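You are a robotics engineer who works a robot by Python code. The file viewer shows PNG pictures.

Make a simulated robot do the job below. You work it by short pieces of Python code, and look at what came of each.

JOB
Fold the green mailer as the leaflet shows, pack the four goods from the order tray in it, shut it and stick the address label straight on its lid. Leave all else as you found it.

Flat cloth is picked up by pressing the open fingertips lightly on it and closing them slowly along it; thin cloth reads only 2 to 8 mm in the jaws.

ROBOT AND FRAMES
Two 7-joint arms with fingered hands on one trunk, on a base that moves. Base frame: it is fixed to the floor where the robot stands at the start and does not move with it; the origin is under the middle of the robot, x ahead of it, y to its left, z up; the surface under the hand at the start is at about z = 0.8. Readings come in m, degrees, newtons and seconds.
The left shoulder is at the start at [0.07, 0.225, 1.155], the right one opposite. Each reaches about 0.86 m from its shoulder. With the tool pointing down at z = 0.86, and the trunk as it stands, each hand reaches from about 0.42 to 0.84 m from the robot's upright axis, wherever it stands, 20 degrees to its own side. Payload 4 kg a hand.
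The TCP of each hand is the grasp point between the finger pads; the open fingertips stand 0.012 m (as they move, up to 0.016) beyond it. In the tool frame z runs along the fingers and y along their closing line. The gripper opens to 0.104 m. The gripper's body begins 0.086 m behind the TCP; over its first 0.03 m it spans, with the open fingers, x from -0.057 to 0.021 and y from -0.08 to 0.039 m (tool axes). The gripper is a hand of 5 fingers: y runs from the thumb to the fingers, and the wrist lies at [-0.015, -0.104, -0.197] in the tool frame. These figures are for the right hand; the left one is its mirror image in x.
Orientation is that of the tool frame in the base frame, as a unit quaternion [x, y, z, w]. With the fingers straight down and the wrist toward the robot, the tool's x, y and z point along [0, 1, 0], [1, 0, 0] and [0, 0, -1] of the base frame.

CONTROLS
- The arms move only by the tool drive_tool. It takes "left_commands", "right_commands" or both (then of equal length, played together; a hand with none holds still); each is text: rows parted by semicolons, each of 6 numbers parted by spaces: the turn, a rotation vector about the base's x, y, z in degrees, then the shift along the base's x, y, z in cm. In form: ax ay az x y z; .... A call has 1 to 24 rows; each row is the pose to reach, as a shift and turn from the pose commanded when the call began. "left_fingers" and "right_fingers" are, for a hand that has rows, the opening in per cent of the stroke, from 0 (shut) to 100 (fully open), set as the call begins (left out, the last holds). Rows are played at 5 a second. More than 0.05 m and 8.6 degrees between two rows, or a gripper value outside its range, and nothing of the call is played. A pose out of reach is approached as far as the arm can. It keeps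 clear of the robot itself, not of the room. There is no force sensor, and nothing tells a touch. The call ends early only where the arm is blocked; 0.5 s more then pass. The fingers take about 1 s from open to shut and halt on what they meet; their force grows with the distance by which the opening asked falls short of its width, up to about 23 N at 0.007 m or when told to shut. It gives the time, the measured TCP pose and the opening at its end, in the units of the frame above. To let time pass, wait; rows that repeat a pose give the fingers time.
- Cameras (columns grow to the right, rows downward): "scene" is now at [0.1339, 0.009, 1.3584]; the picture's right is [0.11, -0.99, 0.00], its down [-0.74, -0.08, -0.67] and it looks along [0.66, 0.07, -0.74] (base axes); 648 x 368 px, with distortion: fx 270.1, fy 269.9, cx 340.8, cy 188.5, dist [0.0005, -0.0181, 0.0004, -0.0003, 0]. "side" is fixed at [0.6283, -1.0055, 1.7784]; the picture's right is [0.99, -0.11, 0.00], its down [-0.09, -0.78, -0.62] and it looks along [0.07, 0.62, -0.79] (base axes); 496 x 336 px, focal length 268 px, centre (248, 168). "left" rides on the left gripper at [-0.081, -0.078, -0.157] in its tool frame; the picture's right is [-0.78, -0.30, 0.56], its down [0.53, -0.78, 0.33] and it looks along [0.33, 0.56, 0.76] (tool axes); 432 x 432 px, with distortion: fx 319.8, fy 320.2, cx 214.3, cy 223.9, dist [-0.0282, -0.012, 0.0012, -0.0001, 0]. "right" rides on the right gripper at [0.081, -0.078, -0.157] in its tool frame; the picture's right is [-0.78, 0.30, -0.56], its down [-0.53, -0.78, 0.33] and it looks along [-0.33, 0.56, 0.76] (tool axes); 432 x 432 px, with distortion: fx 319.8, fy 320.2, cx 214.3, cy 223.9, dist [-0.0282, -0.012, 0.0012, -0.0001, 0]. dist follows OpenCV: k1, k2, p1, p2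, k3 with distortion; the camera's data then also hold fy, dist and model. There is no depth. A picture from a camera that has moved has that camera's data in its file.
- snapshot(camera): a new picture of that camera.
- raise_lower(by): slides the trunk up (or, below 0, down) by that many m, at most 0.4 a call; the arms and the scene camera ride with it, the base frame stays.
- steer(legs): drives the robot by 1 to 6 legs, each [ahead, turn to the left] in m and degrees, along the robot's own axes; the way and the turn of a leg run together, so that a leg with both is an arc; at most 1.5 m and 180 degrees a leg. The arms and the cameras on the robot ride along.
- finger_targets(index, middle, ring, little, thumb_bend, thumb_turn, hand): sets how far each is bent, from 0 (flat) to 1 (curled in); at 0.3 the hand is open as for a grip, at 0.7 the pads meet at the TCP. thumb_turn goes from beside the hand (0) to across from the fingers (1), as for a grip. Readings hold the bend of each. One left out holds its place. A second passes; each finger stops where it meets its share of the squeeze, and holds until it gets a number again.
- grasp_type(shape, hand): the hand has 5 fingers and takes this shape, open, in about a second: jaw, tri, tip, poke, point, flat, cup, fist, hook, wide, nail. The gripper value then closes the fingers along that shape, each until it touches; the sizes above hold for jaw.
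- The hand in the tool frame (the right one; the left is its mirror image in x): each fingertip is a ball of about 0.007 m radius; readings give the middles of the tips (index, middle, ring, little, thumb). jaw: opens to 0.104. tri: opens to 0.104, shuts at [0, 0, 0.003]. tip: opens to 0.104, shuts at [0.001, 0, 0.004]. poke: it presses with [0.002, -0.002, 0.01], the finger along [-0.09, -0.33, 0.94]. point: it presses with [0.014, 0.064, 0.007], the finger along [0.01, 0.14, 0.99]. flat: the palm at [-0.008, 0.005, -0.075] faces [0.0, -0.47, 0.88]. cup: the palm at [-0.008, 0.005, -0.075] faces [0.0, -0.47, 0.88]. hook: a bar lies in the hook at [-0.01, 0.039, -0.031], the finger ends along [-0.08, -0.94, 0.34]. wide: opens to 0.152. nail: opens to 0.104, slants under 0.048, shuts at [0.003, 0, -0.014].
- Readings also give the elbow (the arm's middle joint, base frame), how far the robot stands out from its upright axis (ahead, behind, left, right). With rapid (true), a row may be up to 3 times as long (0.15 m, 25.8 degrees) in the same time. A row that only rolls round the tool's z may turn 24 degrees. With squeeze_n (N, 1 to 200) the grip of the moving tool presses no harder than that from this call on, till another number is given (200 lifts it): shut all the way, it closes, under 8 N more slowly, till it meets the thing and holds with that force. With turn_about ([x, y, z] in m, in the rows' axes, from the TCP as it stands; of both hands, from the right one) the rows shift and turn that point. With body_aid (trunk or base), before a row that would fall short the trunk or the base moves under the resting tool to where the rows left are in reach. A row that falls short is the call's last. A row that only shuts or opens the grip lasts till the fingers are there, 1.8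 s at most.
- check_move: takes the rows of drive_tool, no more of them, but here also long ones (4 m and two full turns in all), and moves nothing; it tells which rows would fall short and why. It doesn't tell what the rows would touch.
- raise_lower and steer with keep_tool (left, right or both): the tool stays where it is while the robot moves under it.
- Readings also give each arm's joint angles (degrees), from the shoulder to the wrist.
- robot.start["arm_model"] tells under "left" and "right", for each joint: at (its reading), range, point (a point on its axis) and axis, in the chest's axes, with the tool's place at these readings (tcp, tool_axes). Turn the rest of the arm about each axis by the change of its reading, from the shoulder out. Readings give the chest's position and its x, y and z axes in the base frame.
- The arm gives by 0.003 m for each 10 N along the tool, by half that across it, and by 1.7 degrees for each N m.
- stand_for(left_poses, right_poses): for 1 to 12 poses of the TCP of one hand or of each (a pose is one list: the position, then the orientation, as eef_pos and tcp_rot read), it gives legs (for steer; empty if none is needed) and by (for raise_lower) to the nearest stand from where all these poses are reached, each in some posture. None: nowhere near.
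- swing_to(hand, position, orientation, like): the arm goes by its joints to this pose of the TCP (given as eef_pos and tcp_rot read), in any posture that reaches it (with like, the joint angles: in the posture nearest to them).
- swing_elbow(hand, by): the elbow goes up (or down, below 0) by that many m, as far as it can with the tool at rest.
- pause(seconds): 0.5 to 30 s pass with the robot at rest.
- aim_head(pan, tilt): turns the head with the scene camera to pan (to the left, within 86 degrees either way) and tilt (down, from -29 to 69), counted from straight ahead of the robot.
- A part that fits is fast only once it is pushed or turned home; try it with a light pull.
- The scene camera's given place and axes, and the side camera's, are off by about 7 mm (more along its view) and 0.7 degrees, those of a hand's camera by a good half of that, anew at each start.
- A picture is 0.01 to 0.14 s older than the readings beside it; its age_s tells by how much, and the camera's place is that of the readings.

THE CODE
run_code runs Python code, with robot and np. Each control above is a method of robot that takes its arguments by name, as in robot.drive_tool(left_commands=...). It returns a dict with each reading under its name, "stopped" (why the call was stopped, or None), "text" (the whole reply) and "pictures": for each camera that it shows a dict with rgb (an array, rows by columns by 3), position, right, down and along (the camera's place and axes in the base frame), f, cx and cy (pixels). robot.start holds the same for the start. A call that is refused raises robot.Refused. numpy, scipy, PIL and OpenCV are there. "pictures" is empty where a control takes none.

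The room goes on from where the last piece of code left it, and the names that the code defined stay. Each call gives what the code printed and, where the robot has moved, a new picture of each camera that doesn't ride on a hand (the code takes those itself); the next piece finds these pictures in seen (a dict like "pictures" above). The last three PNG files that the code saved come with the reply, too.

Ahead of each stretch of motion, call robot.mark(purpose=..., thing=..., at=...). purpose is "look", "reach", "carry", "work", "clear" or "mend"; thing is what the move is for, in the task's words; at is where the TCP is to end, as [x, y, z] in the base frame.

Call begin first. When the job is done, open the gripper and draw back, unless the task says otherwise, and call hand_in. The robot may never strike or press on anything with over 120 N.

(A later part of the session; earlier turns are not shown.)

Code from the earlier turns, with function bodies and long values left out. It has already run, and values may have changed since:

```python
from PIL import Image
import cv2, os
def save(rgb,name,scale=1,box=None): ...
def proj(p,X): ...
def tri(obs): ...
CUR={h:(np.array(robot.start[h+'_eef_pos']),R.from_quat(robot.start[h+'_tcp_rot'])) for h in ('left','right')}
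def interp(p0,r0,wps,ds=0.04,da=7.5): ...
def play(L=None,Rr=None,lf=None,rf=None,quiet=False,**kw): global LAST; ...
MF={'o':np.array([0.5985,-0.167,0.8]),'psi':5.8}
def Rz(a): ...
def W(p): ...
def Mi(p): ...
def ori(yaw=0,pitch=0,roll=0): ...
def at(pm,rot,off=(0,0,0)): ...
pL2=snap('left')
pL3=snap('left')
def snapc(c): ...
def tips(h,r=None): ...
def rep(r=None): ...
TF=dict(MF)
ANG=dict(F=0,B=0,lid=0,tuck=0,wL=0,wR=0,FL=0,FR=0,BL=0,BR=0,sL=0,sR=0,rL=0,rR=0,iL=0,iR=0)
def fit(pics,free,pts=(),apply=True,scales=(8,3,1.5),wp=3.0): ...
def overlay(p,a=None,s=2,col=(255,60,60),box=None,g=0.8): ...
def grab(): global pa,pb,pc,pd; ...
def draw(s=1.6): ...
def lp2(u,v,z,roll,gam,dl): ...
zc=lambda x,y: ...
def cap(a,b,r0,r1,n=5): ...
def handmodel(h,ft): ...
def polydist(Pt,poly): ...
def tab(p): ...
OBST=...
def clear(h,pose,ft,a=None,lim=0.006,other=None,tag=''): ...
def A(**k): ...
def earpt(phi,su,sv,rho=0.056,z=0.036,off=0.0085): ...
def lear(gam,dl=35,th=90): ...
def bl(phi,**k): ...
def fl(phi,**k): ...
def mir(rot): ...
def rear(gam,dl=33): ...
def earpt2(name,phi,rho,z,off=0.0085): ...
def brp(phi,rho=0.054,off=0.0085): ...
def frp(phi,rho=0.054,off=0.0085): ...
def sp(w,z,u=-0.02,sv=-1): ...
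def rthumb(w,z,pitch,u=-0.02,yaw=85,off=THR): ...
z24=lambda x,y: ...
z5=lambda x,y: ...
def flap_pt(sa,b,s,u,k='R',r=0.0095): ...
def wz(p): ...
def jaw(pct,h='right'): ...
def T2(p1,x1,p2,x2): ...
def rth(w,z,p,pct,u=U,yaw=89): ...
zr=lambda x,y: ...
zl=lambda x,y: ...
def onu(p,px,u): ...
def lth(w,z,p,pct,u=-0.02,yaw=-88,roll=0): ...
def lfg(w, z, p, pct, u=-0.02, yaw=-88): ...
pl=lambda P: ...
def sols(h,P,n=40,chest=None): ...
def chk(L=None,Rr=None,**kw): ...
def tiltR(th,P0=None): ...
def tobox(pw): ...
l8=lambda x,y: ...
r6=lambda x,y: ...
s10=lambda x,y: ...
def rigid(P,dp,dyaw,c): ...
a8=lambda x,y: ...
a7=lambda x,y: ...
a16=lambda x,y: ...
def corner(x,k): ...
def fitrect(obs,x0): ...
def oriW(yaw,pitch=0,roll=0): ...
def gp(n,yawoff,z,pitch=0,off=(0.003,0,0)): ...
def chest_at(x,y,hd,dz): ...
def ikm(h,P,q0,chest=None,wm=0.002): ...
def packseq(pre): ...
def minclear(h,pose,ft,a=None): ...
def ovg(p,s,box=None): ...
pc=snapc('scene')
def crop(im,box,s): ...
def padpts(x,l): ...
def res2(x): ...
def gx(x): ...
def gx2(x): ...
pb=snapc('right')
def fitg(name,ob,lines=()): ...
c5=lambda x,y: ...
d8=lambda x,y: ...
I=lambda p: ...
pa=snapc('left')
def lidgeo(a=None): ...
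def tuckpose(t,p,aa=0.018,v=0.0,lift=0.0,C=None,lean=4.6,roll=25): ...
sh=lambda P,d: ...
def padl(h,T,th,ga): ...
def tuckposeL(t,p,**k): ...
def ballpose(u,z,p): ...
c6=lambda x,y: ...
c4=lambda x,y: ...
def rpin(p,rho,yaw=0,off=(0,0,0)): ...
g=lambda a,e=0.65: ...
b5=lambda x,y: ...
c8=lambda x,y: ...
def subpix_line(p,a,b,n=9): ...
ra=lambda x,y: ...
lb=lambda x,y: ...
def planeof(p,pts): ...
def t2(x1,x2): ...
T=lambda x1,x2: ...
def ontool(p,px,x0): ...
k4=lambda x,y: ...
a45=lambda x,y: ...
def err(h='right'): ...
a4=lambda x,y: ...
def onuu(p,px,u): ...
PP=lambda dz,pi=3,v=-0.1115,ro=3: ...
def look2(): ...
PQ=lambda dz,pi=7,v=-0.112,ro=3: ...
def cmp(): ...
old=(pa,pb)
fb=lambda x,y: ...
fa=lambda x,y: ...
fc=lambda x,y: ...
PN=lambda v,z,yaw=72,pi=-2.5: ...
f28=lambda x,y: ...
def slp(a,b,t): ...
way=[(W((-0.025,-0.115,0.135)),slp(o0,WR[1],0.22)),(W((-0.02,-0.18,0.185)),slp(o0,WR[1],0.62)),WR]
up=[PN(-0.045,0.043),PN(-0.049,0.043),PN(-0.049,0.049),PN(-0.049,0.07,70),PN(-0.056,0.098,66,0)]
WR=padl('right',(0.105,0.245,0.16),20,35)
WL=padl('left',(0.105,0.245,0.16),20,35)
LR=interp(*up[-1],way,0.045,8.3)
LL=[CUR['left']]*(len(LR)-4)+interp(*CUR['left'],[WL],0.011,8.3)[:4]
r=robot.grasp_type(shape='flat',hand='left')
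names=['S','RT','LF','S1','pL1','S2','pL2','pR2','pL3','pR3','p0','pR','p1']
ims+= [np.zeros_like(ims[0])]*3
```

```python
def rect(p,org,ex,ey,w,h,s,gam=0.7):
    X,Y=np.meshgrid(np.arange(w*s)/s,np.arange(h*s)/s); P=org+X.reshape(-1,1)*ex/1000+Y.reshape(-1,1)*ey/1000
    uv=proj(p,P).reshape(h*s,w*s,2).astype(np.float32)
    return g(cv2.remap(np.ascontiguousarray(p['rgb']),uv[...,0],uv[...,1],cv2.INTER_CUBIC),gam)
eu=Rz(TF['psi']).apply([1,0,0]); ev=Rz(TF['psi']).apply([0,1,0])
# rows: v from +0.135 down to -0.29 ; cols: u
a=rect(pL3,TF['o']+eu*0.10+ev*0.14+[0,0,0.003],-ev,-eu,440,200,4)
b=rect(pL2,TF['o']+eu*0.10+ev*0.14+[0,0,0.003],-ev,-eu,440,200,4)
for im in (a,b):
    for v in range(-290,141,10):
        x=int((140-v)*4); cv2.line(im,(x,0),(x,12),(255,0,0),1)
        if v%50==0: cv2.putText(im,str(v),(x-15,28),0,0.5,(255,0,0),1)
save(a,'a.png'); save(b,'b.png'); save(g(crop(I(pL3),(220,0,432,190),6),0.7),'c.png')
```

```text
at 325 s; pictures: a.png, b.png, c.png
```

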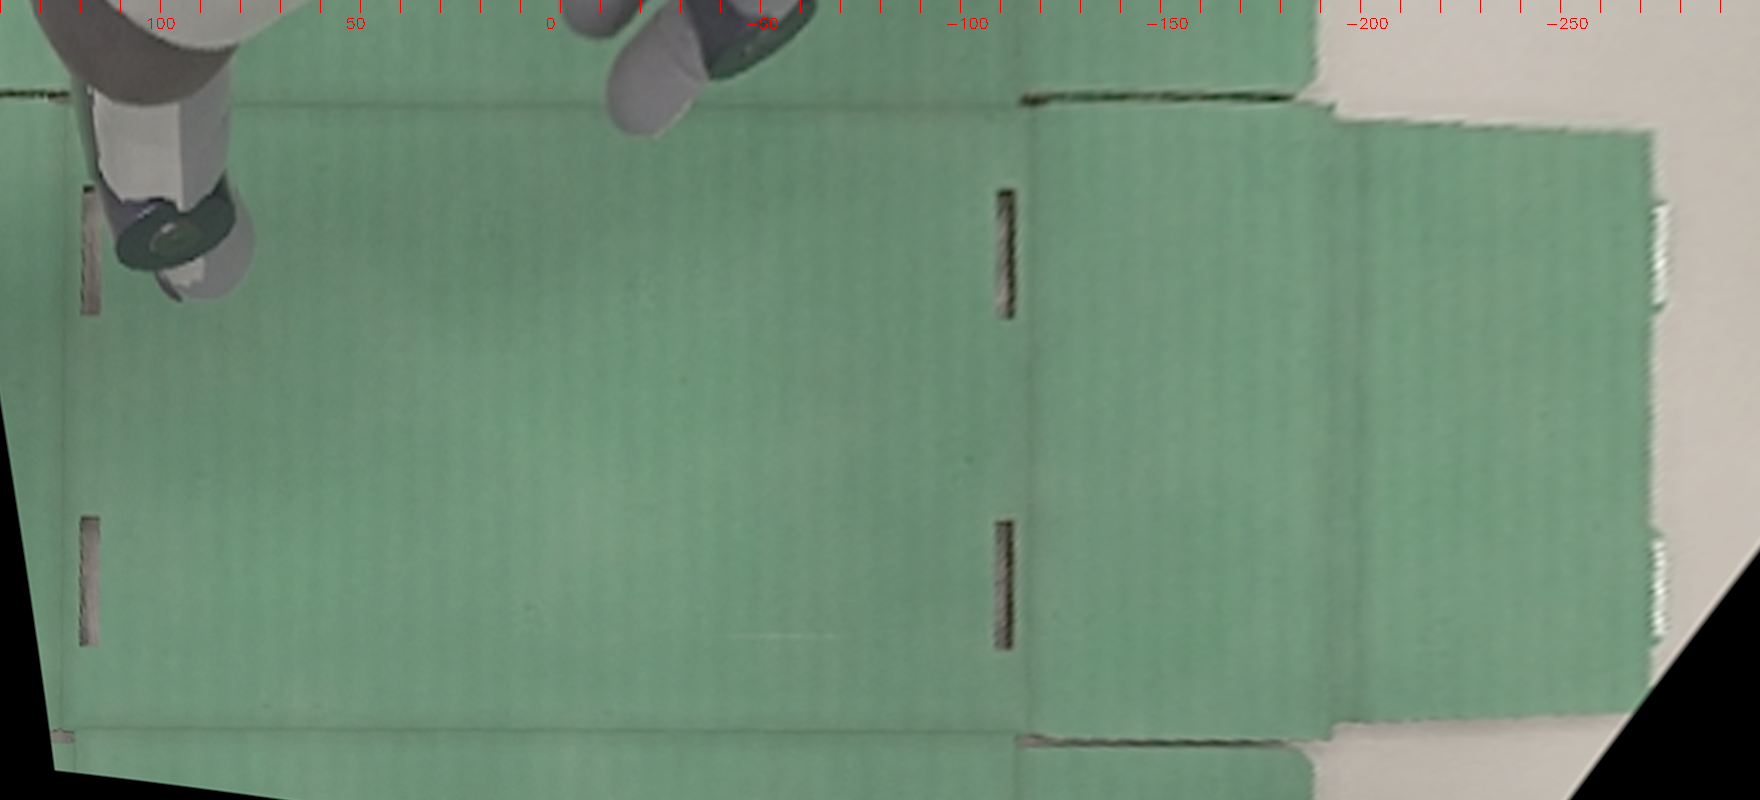

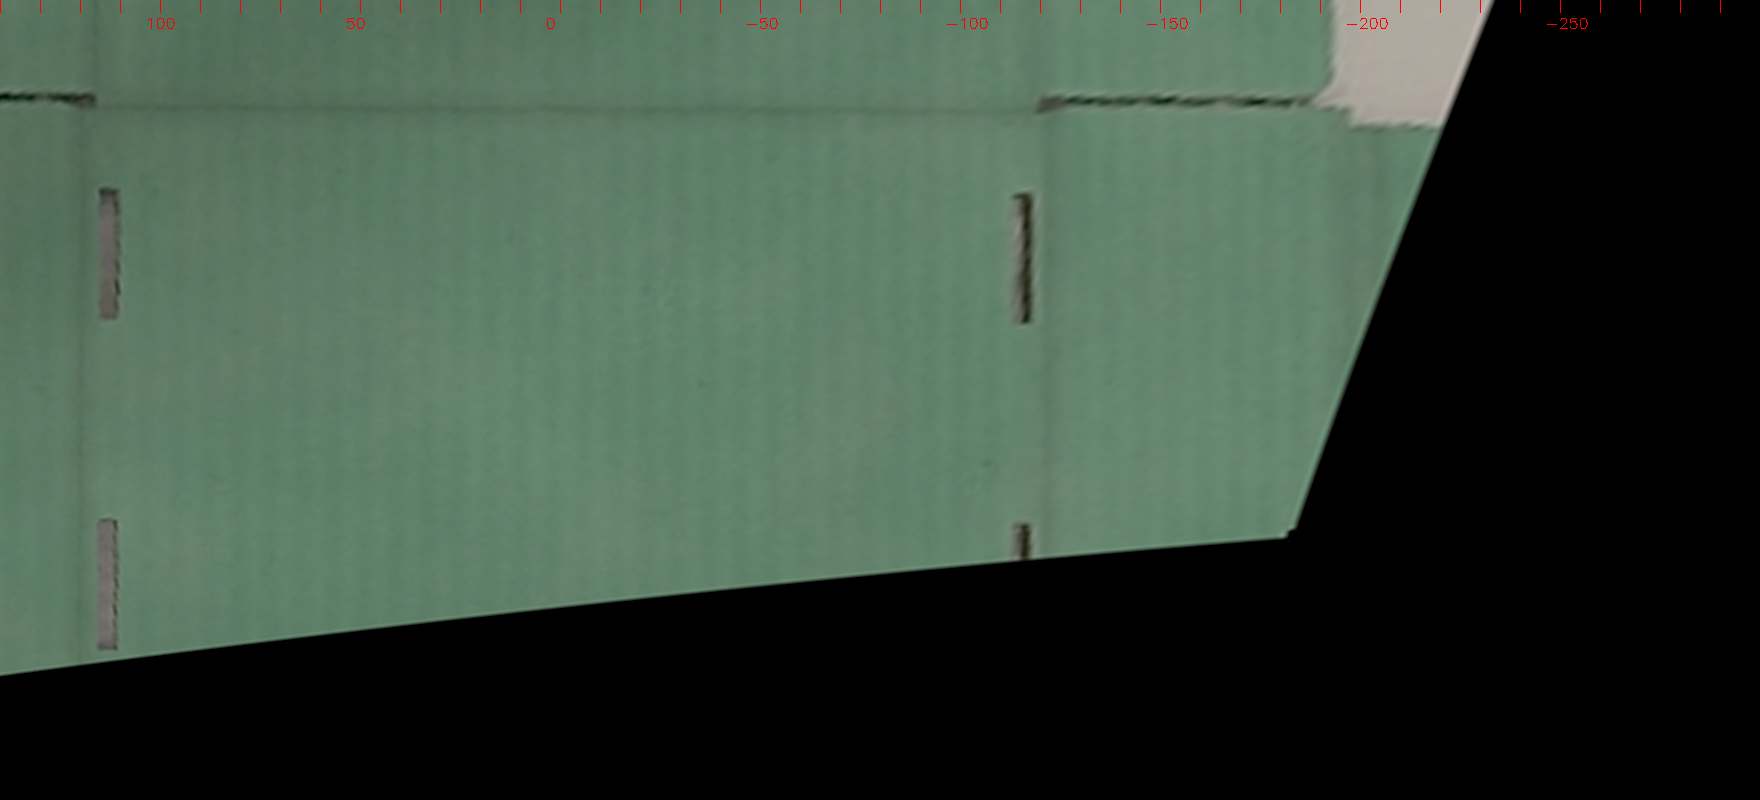

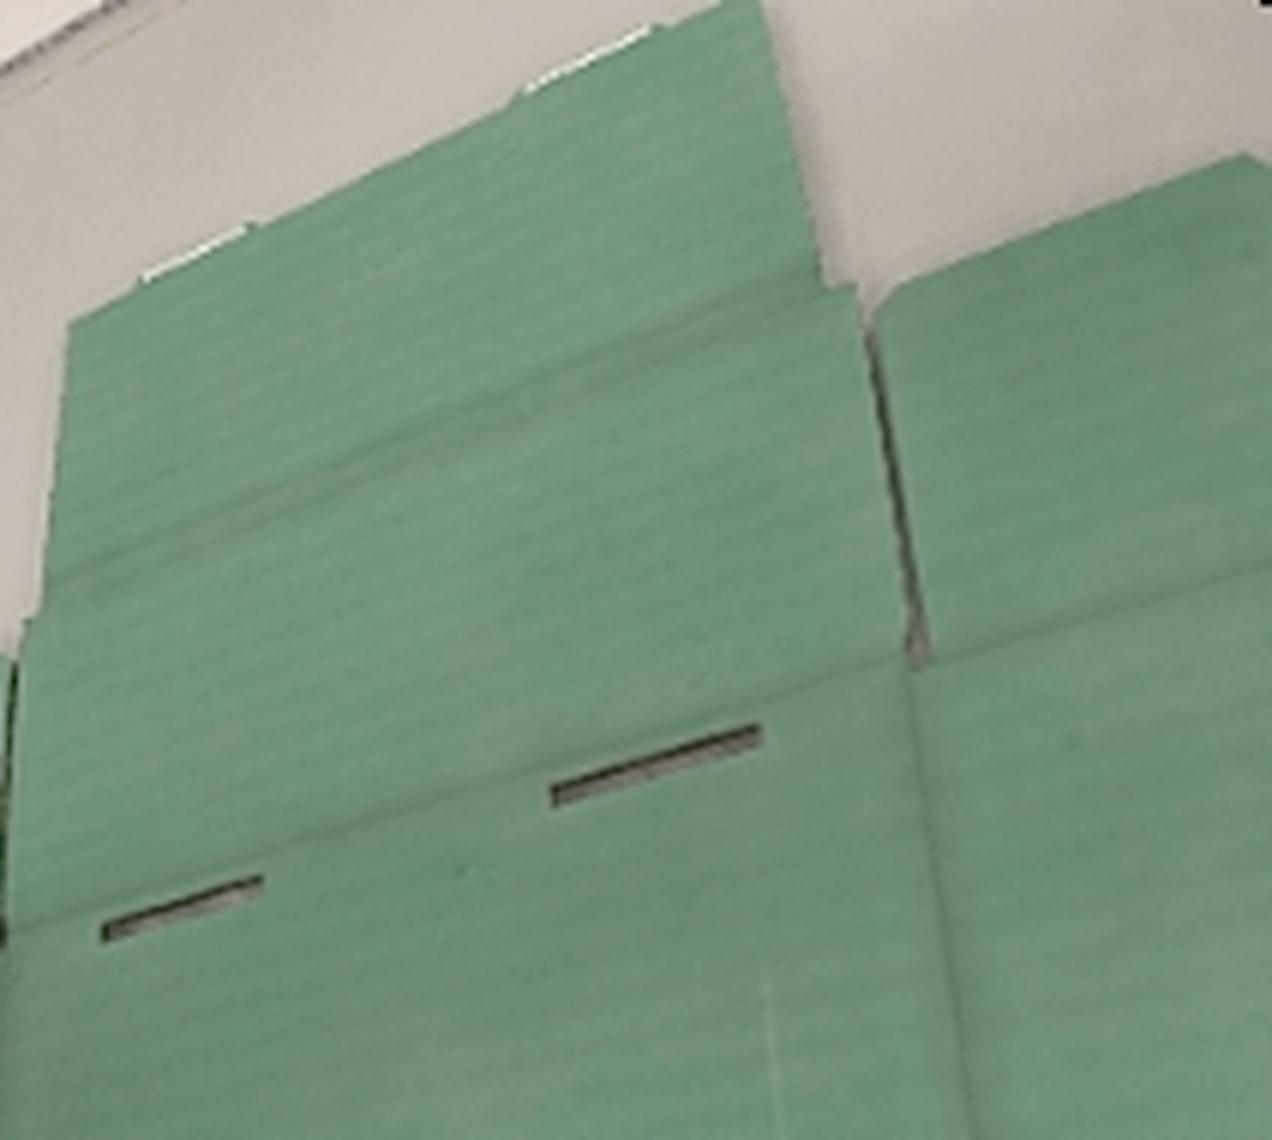

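```python
def floorview(p,z=0.004,s=10,gam=0.6):
    eu_=Rz(MF['psi']).apply([1,0,0]); ev_=Rz(MF['psi']).apply([0,1,0])
    im=rect(p,W((0.085,-0.06,z)),-ev_,-eu_,70,75,s,gam)
    for v in range(60,131,5):
        x=int((v-60)*s); cv2.line(im,(x,0),(x,20 if v%10==0 else 10),(255,0,0),1)
        if v%10==0: cv2.putText(im,str(v),(x-15,36),0,0.5,(255,0,0),1)
    return im
pold=old[0]; grab()
save(np.hstack([floorview(pold),floorview(pa)]),'a.png')
ANG.update(sR=87,rR=76,iR=82,B=87,lid=1)
d=fit([pa,pb,pc,pd],['sR','iR','B','lid','tuck'],scales=(3,1.5)); 
save(np.hstack([overlay(pa,s=3.5,box=(160,200,432,432)),overlay(pb,s=3.5,box=(0,200,300,432))]),'b.png')
```

```text
{'sR': 88.8, 'iR': 58.1, 'B': 88.5, 'lid': -3.3, 'tuck': 58.4}
box in table frame [-31.7   3.4] -10.4
at 325 s; pictures: a.png
```

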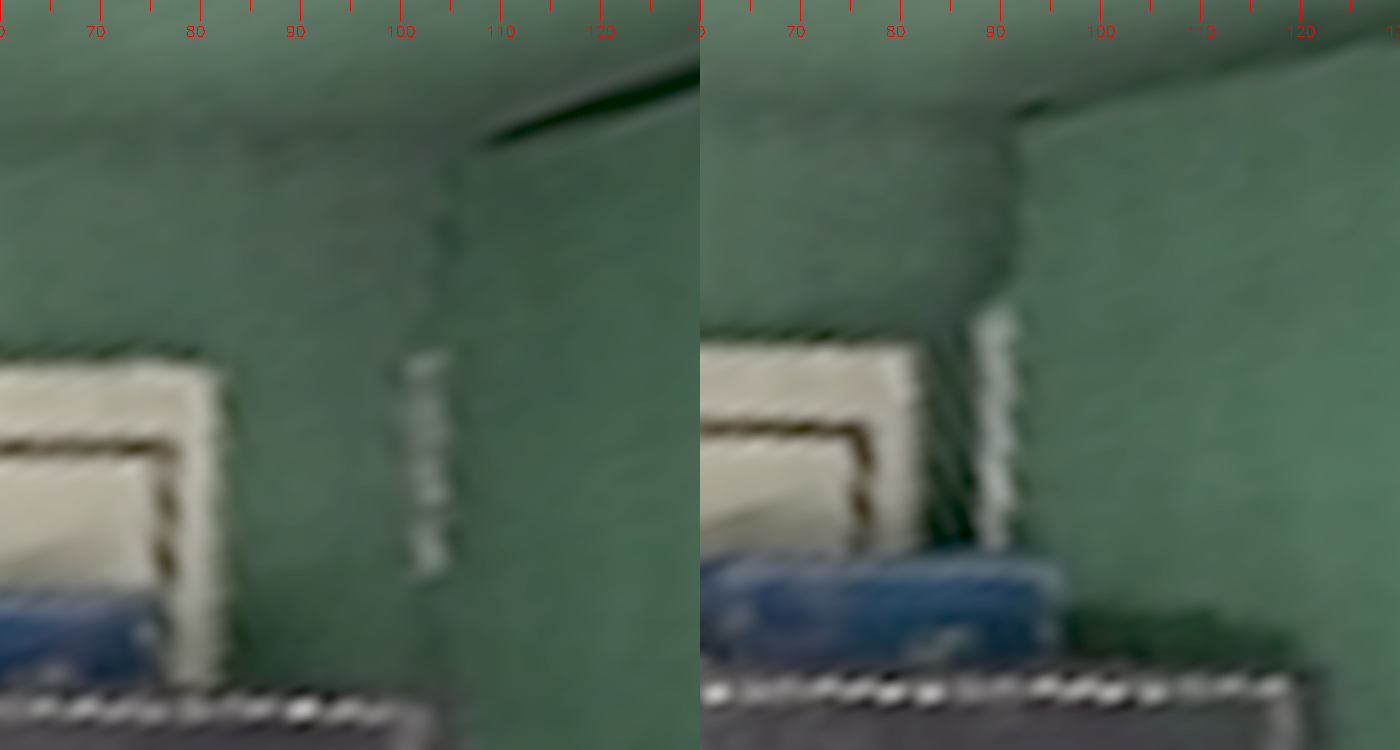

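```python
ANG.update(sR=87,rR=76,iR=83,B=87,lid=-1,tuck=57)
fb=lambda x,y:(0+x/4.2-0.5,200+y/4.2-0.5); fa=lambda x,y:(160+x/4.5-0.5,200+y/4.5-0.5)
for nm,obs in (('penRN',[(pb,fb(1045,765)),(pa,fa(605,1030))]),('penRF',[(pb,fb(1003,643)),(pa,fa(630,913))]),('penLN',[(pb,fb(575,968)),(pa,fa(90,828))]),('nibLN',[(pb,fb(978,845)),(pa,fa(447,1020))]),('padRF',[(pb,fb(977,527)),(pa,fa(567,765))])):
    X,res=tri(obs); print(nm,np.round(Mi(X)*1000,1),np.round(res,1).tolist())
GOODS={'pen':[(-0.014,-0.091,0.036),(0.018,-0.091,0.036),(0.018,0.091,0.036),(-0.014,0.091,0.036)],'nib':[(-0.034,-0.078,0.021),(0.028,-0.078,0.021),(0.028,-0.045,0.021),(-0.034,-0.045,0.021)]}
def cleargoods(h,P,ft,tag=''):
    nm,C,Rr=handmodel(h,ft); Pw=P[0]+P[1].apply(C); out=[]
    for k,poly in GOODS.items():
        d=polydist(Pw,np.array([W(x) for x in poly]))-Rr
        for part in dict.fromkeys(nm[d<0.01]): out.append('%s/%s %.0f'%(k,part,d[nm==part].min()*1000))
    print(tag,'goods:','; '.join(out))
CP=lambda v,z,u=-0.049,pi=0,ro=-3:at((u,v,z),ori(90,pi,ro))
for v,z,pc_ in ((-0.108,0.095,38),(-0.107,0.065,38),(-0.104,0.045,38),(-0.103,0.03,38),(-0.109,0.03,25),(-0.1145,0.03,10)):
    clear('right',CP(v,z),jaw(pc_),lim=0.008,tag='%.3f %.3f'%(v,z)); cleargoods('right',CP(v,z),jaw(pc_))
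way=[(W((-0.025,-0.175,0.18)),slp(ori(90,0),WR[1],0.55)),(W((-0.045,-0.125,0.135)),slp(ori(90,0,-3),WR[1],0.15)),CP(-0.109,0.10)]
LR=interp(*CUR['right'],way,0.045,8.4); print(len(LR))
for i,P in enumerate(LR): clear('right',P,jaw(max(38,100-i*8)),lim=0.015,tag=str(i))
chk(None,LR+[CP(-0.107,0.065),CP(-0.103,0.03)])
```

```text
penRN [-15.5 -84.8  38.2] [[0.1, 0.3], [0.1, -0.3]]
penRF [ 15.1 -85.5  37.6] [[0.1, 0.2], [0.1, -0.2]]
penLN [-16.9  90.   38.7] [[0.2, 0.7], [0.3, -0.9]]
nibLN [-27.  -46.1  18.7] [[0.3, 0.9], [0.2, -0.9]]
padRF [ 50.2 -75.8  10. ] [[0.2, 0.4], [0.2, -0.4]]
-0.108 0.095 
 goods: 
-0.107 0.065 sR/th 4; sR/thT 3; rR/th 4; rR/thT 8
 goods: 
-0.104 0.045 FR/thT 6; sR/th 2; sR/thT 1; rR/th 5
 goods: pen/ringT 6
-0.103 0.030 F/idx 7; FR/th 7; FR/thT 5; sR/thenar 7; sR/th 2; sR/thT 1; rR/thenar 7; rR/th 7; iR/idxT 7; iR/midT 8
 goods: pen/ring 1; pen/ringT 2; pen/litT 4; nib/mid 8; nib/midT -0; nib/ringT 3
-0.109 0.030 F/idx 7; FR/th 7; FR/thT 5; sR/th 2; sR/thT 0; iR/idx 2; iR/idxT -5; iR/mid 4; iR/midT -4; iR/ring 7; iR/ringT -1; iR/litT 5
 goods: pen/ring 1; pen/ringT 2; pen/litT 3; nib/mid 8; nib/midT 6; nib/ringT 7
-0.115 0.030 F/idx 7; FR/idx 7; FR/idxT 5; FR/midT 5; FR/ringT 6; FR/litT 7; FR/th 6; FR/thT 3; sR/th 1; sR/thT -2; iR/idx -8; iR/idxT -0; iR/mid -8; iR/midT -1; iR/ring -5; iR/ringT -4; iR/lit -0; iR/litT -7
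 goods: pen/ring 2; pen/ringT 7; pen/lit 10; pen/litT 6
18
0 
1 
2 
3 
4 
5 
6 
7 
8 
9 
10 
11 
12 
13 
14 
15 
16 
17 
every row is in reach
at 325 s; pictures: scene, side
```

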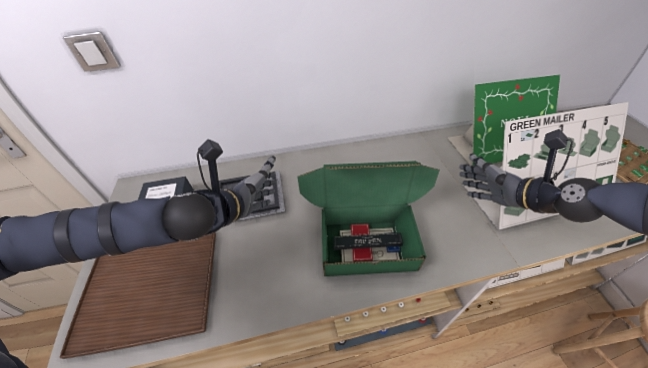

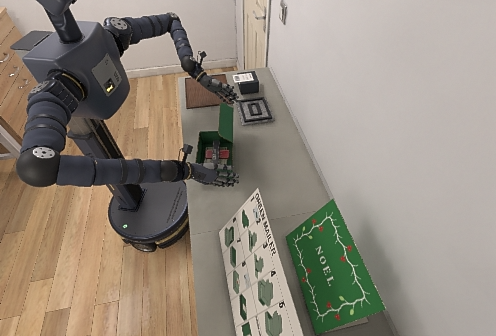

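```python
CP=lambda v,z,u=-0.0515,pi=0,ro=-1.5:at((u,v,z),ori(90,pi,ro))
way[-1]=CP(-0.111,0.10)
LR=interp(*CUR['right'],way,0.045,8.4)+[CP(-0.110,0.075),CP(-0.109,0.055),CP(-0.1075,0.04),CP(-0.107,0.031)]
for P in LR[-4:]: clear('right',P,jaw(34),lim=0.006); cleargoods('right',P,jaw(34))
robot.mark(purpose='mend',thing='green mailer: right inner flap',at=CP(-0.1145,0.03)[0].tolist())
r=robot.grasp_type(shape='jaw',hand='right'); LAST=r
r=play(None,LR,rf=34); err(); rep(); grab(); draw(); save(floorview(pa),'c.png')
```

```text
sR/thT 4; rR/thT 4
 goods: 
 sR/th 5; sR/thT 4
 goods: 
 sR/th 4; sR/thT 3; iR/idxT 5; iR/midT 5
 goods: pen/ring 9; pen/ringT 4
 sR/th 4; sR/thT 3; iR/idxT 2; iR/midT 2; iR/ringT 5
 goods: pen/ring 3; pen/ringT 4; pen/litT 3; nib/mid 9; nib/midT 3; nib/ringT 4
t 330.4 stopped None
  left [0.6111 0.0158 1.0065] err mm [ 1.4 -0.1  0.5] deg [-0.2  0.  -0.3] w 0.0961 q [58.5, 67.8, -83.2, 129.3, 16.9, -44.0, 162.5]
  right [ 0.5018 -0.2643  0.8305] err mm [-0.9 -1.4 -0.5] deg [0.3 0.1 0.1] w 0.036 q [65.0, 44.6, -92.7, 88.1, 109.5, -50.3, -72.4]
right at [ -52.3 -108.4   30.5] err mm [-0.8 -1.4 -0.5] deg [0.3 0.1 0.1]
left tips M [[109.3, 240.7, 185.4], [106.0, 243.8, 159.8], [86.2, 237.5, 234.1]] tool [[-11.7, 95.9, -24.8], [11.7, 105.3, -18.4], [-39.7, 55.6, -47.2]] [0.0, 0.0, 0.01, 0.02, 0.71, 0.0]
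right tips M [[-57.8, -84.8, 26.5], [-41.4, -83.4, 26.7], [-52.2, -133.5, 27.4]] tool [[5.6, 23.6, 4.0], [-10.8, 25.0, 4.2], [0.1, -25.1, 3.0]] [0.57, 0.57, 0.56, 0.57, 0.56, 1.0]
at 330 s; pictures: scene, side, a.png, b.png, c.png
```

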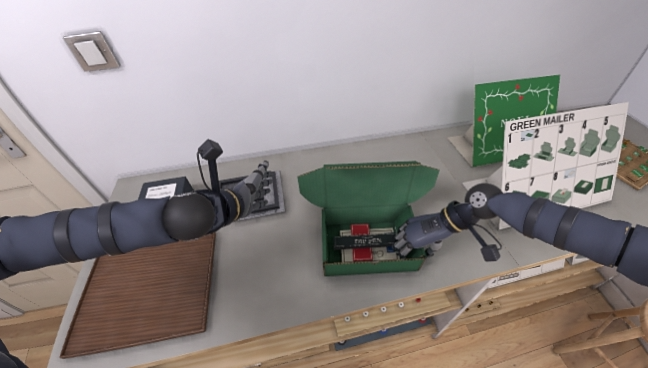

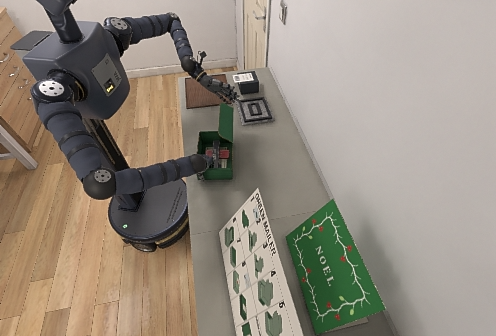

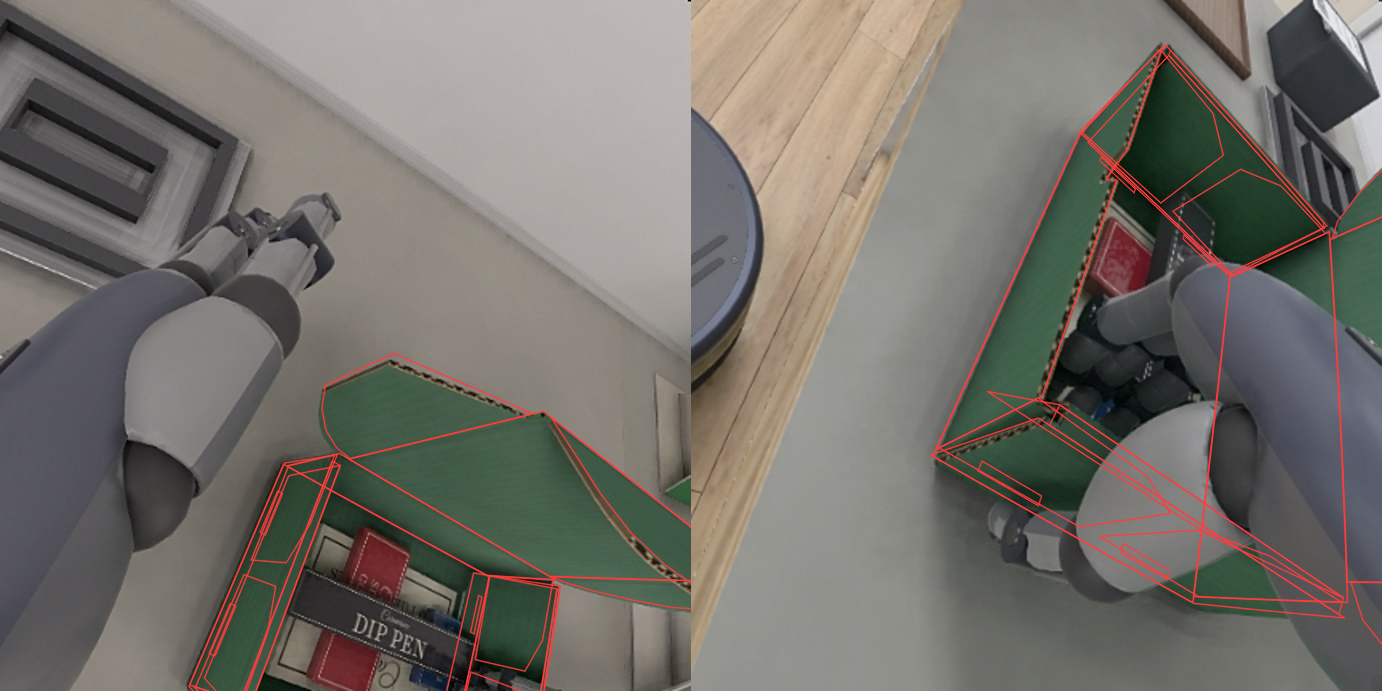

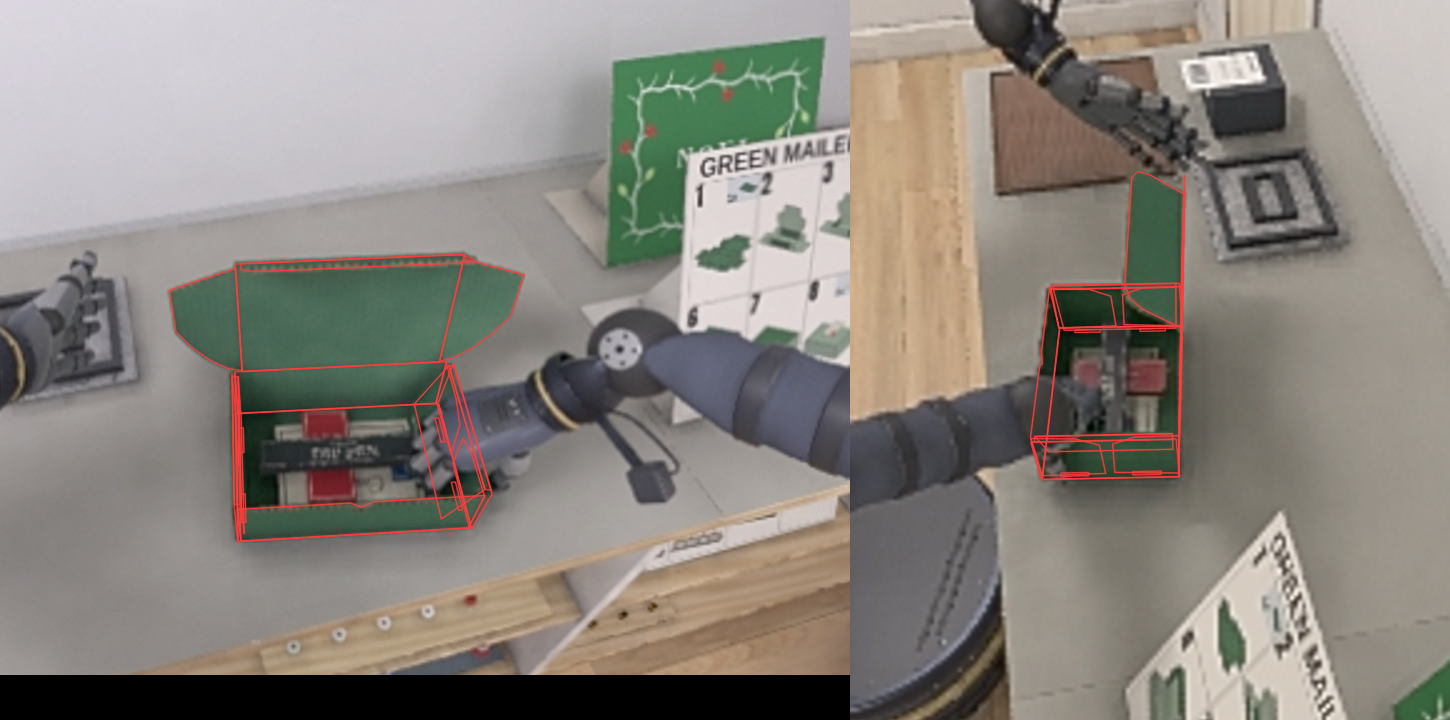

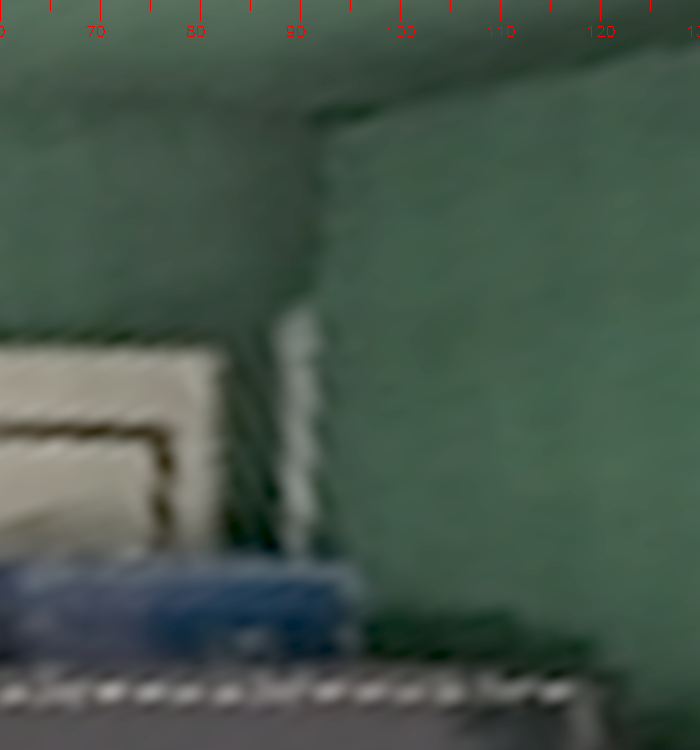

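```python
seq=[CP(v,0.0305) for v in (-0.107,-0.108,-0.110,-0.112,-0.1135,-0.1135)]
r=play(None,seq,rf=0,squeeze_n=200,quiet=True); err(); rep(); print(r['right_width'],np.round(tips('right')*1000,1)); grab(); pf1=pa
ANG.update(sR=90,rR=88,iR=92)
save(np.hstack([floorview(pold),floorview(pa)]),'a.png'); save(g(crop(I(pb),(130,200,290,340),7),0.7),'b.png')
```

```text
right at [ -50.7 -114.8   29.8] err mm [ 0.8 -1.3 -0.7] deg [0.3 0.3 0.1]
left tips M [[109.4, 240.7, 185.2], [106.1, 243.8, 159.6], [86.3, 237.5, 233.9]] tool [[-11.7, 95.9, -24.8], [11.7, 105.3, -18.4], [-39.7, 55.6, -47.2]] [0.0, 0.0, 0.01, 0.01, 0.71, 0.0]
right tips M [[-55.8, -107.1, 26.8], [-39.6, -107.0, 27.5], [-51.1, -127.3, 28.3]] tool [[5.1, 7.7, 2.9], [-11.1, 7.8, 2.6], [0.4, -12.5, 1.4]] [0.7, 0.7, 0.67, 0.7, 0.64, 1.0]
0.0077 [[ -55.8 -107.1   26.8]
 [ -39.6 -107.    27.5]
 [ -24.3 -102.4   31.2]
 [  -9.4 -108.3   42.7]
 [ -51.1 -127.3   28.3]]
at 333 s; pictures: scene, side, a.png, b.png
```

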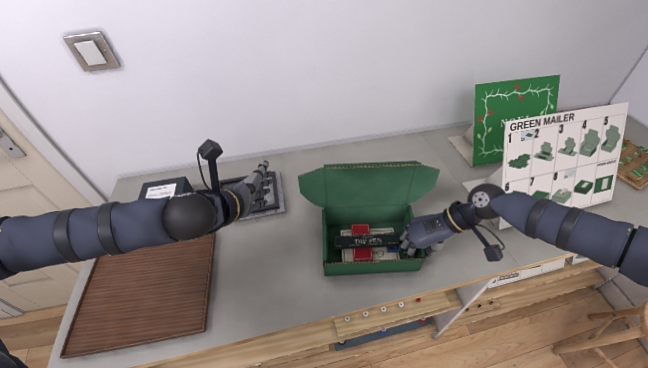

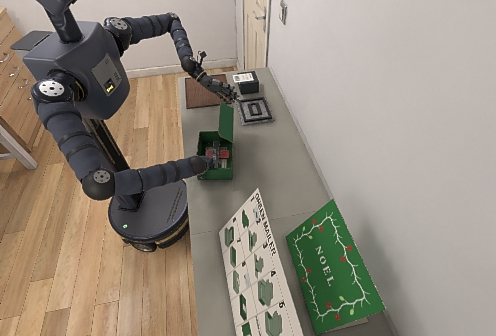

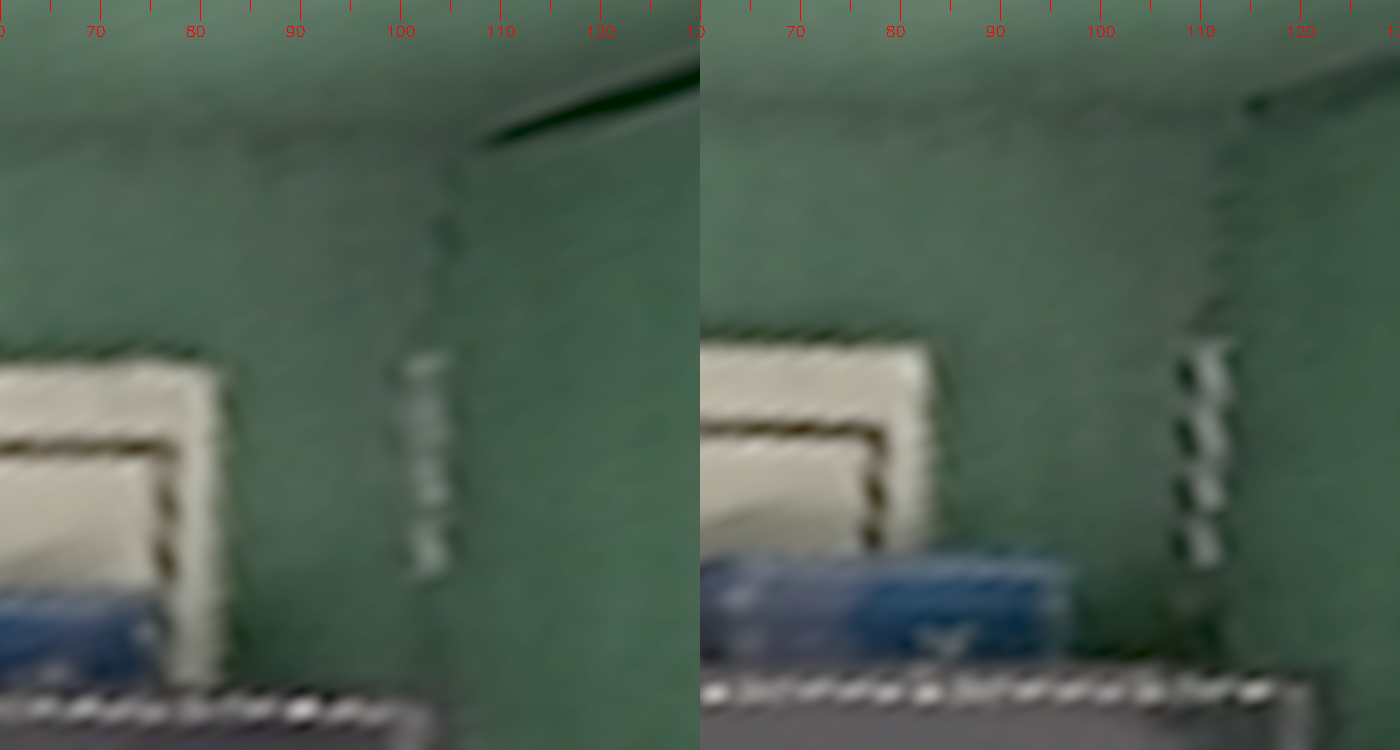

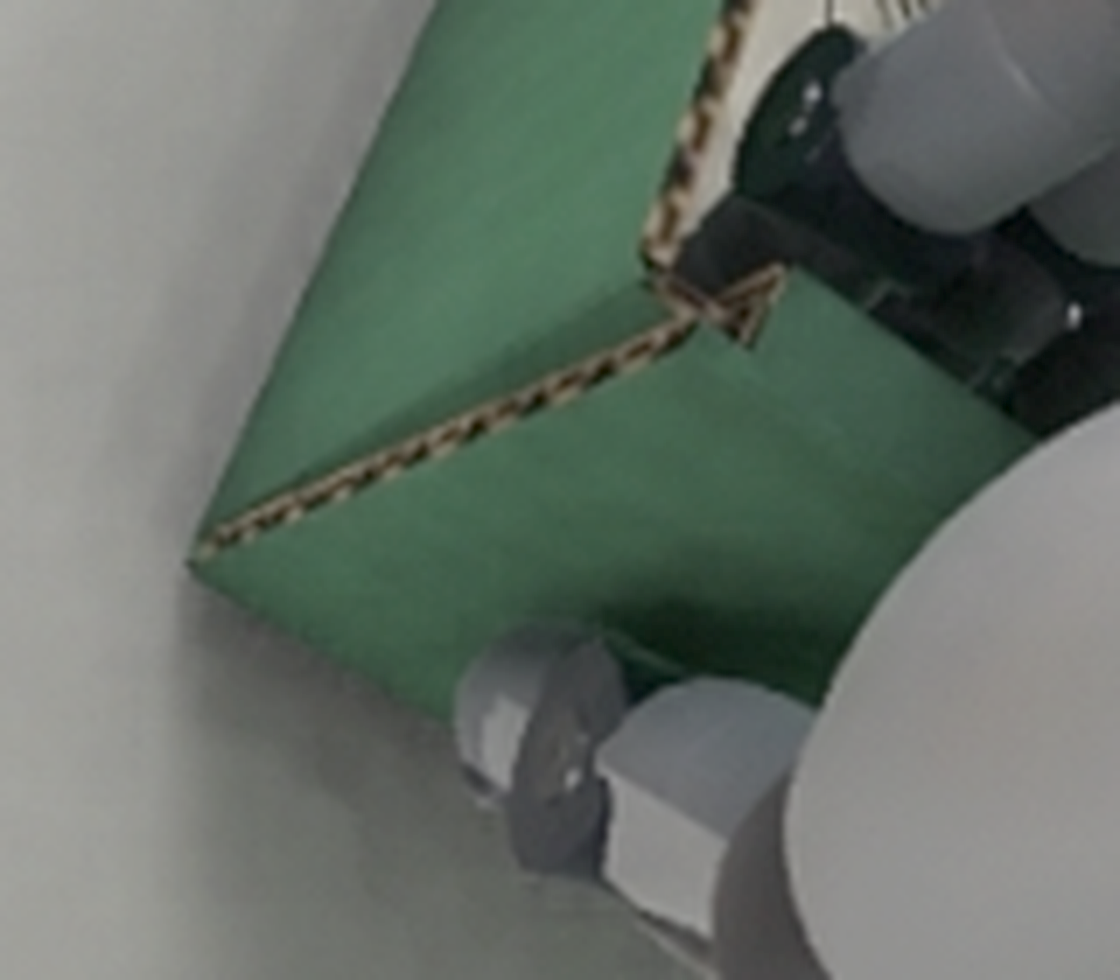

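```python
def avg(cam,n=8):
    ps=[snapc(cam) for i in range(n)]; p=dict(ps[0]); p['rgb']=np.clip(np.mean([q['rgb'].astype(float) for q in ps],0),0,255).astype(np.uint8); return p
pf1=avg('left'); pb1=pb
r=play(None,[CP(-0.1135,z) for z in (0.027,0.024,0.0225)],quiet=True); err(); print(r['right_width'],np.round(tips('right')*1000,1).tolist()); grab(); pf2=avg('left')
save(np.hstack([floorview(pf1),floorview(pf2)]),'a.png'); save(np.hstack([g(crop(I(p),(205,220,265,270),12),0.7) for p in (pb1,pb)]),'b.png')
```

```text
right at [ -51.  -113.9   29.4] err mm [ 0.5 -0.4  6.9] deg [ 0.4 -0.1  0.2]
0.0077 [[-55.9, -107.5, 26.5], [-39.4, -107.2, 26.8], [-24.2, -101.9, 31.8], [-9.8, -107.3, 42.6], [-51.3, -126.3, 27.9]]
at 334 s; pictures: scene, side, a.png, b.png
```

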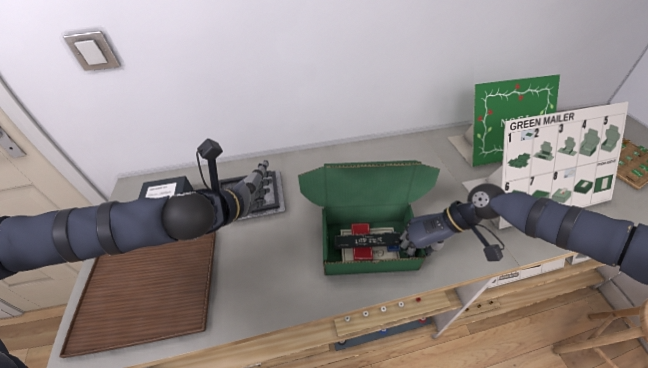

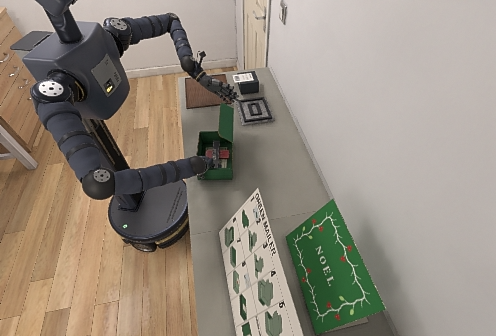

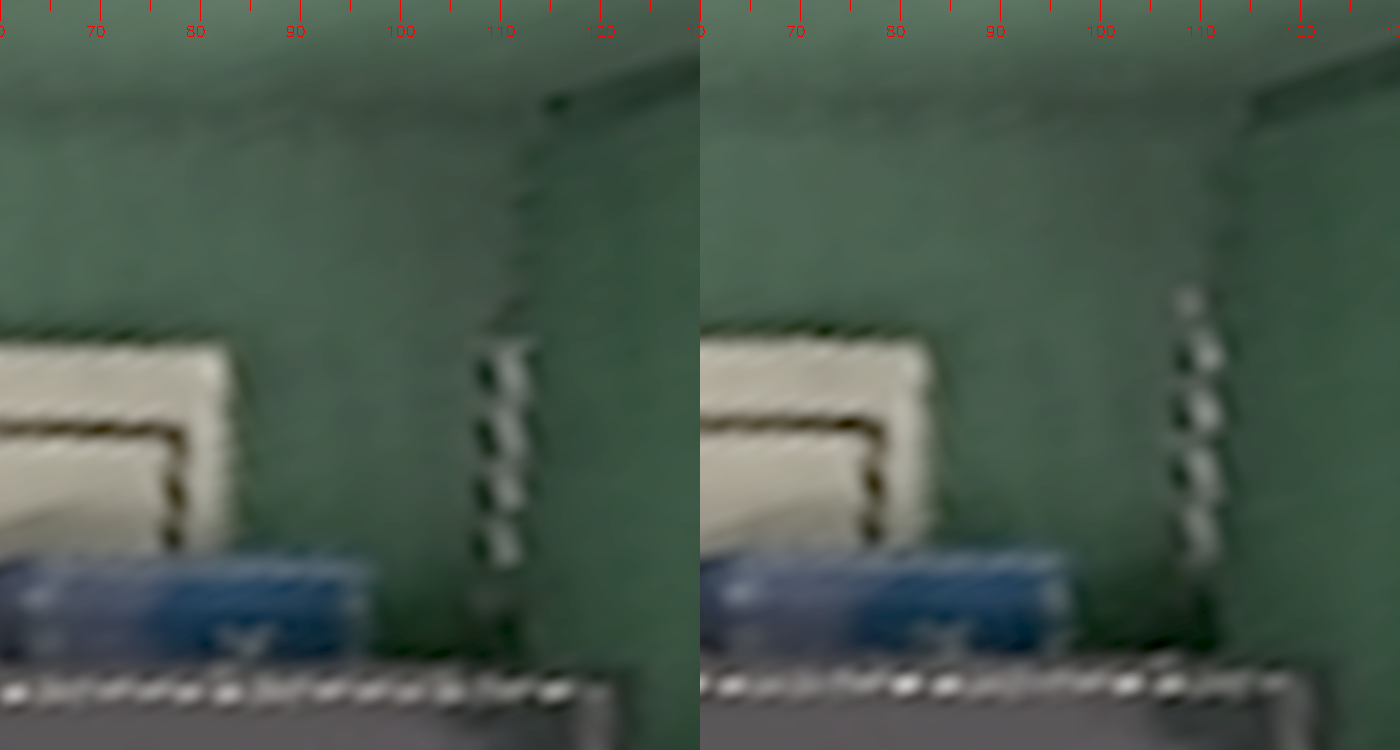

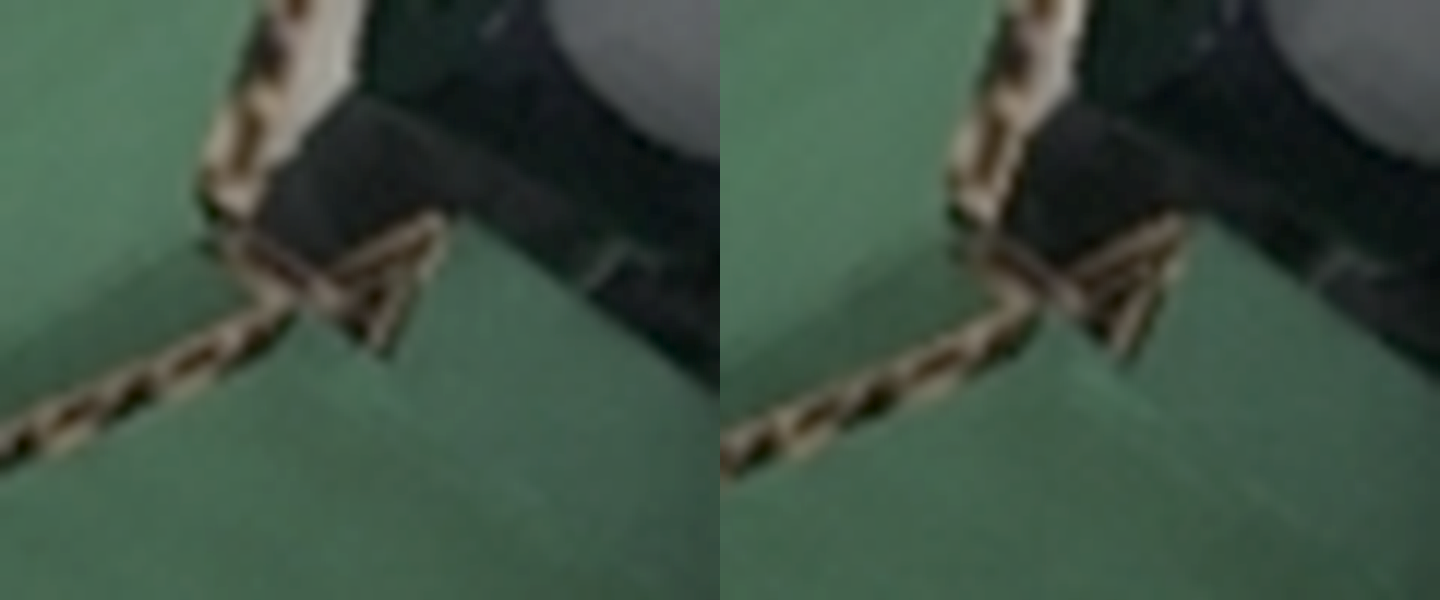

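```python
r=play(None,[CP(-0.1135,0.025),CP(-0.1135,0.026),CP(-0.1135,0.027),CP(-0.1135,0.028)],rf=26,quiet=True); err(); print(r['right_width'],np.round(tips('right')*1000,1).tolist()); grab(); pf3=avg('left')
save(np.hstack([floorview(pf2),floorview(pf3)]),'a.png'); save(g(crop(I(pb),(130,200,290,340),6),0.7),'b.png')
```

```text
right at [ -51.9 -116.6   27.7] err mm [-0.4 -3.1 -0.3] deg [ 0.3  0.  -0. ]
0.0262 [[-57.5, -95.8, 24.4], [-40.3, -96.6, 23.6], [-24.2, -97.1, 28.4], [-8.8, -93.7, 41.0], [-52.0, -137.6, 24.7]]
at 335 s; pictures: scene, side, a.png, b.png
```

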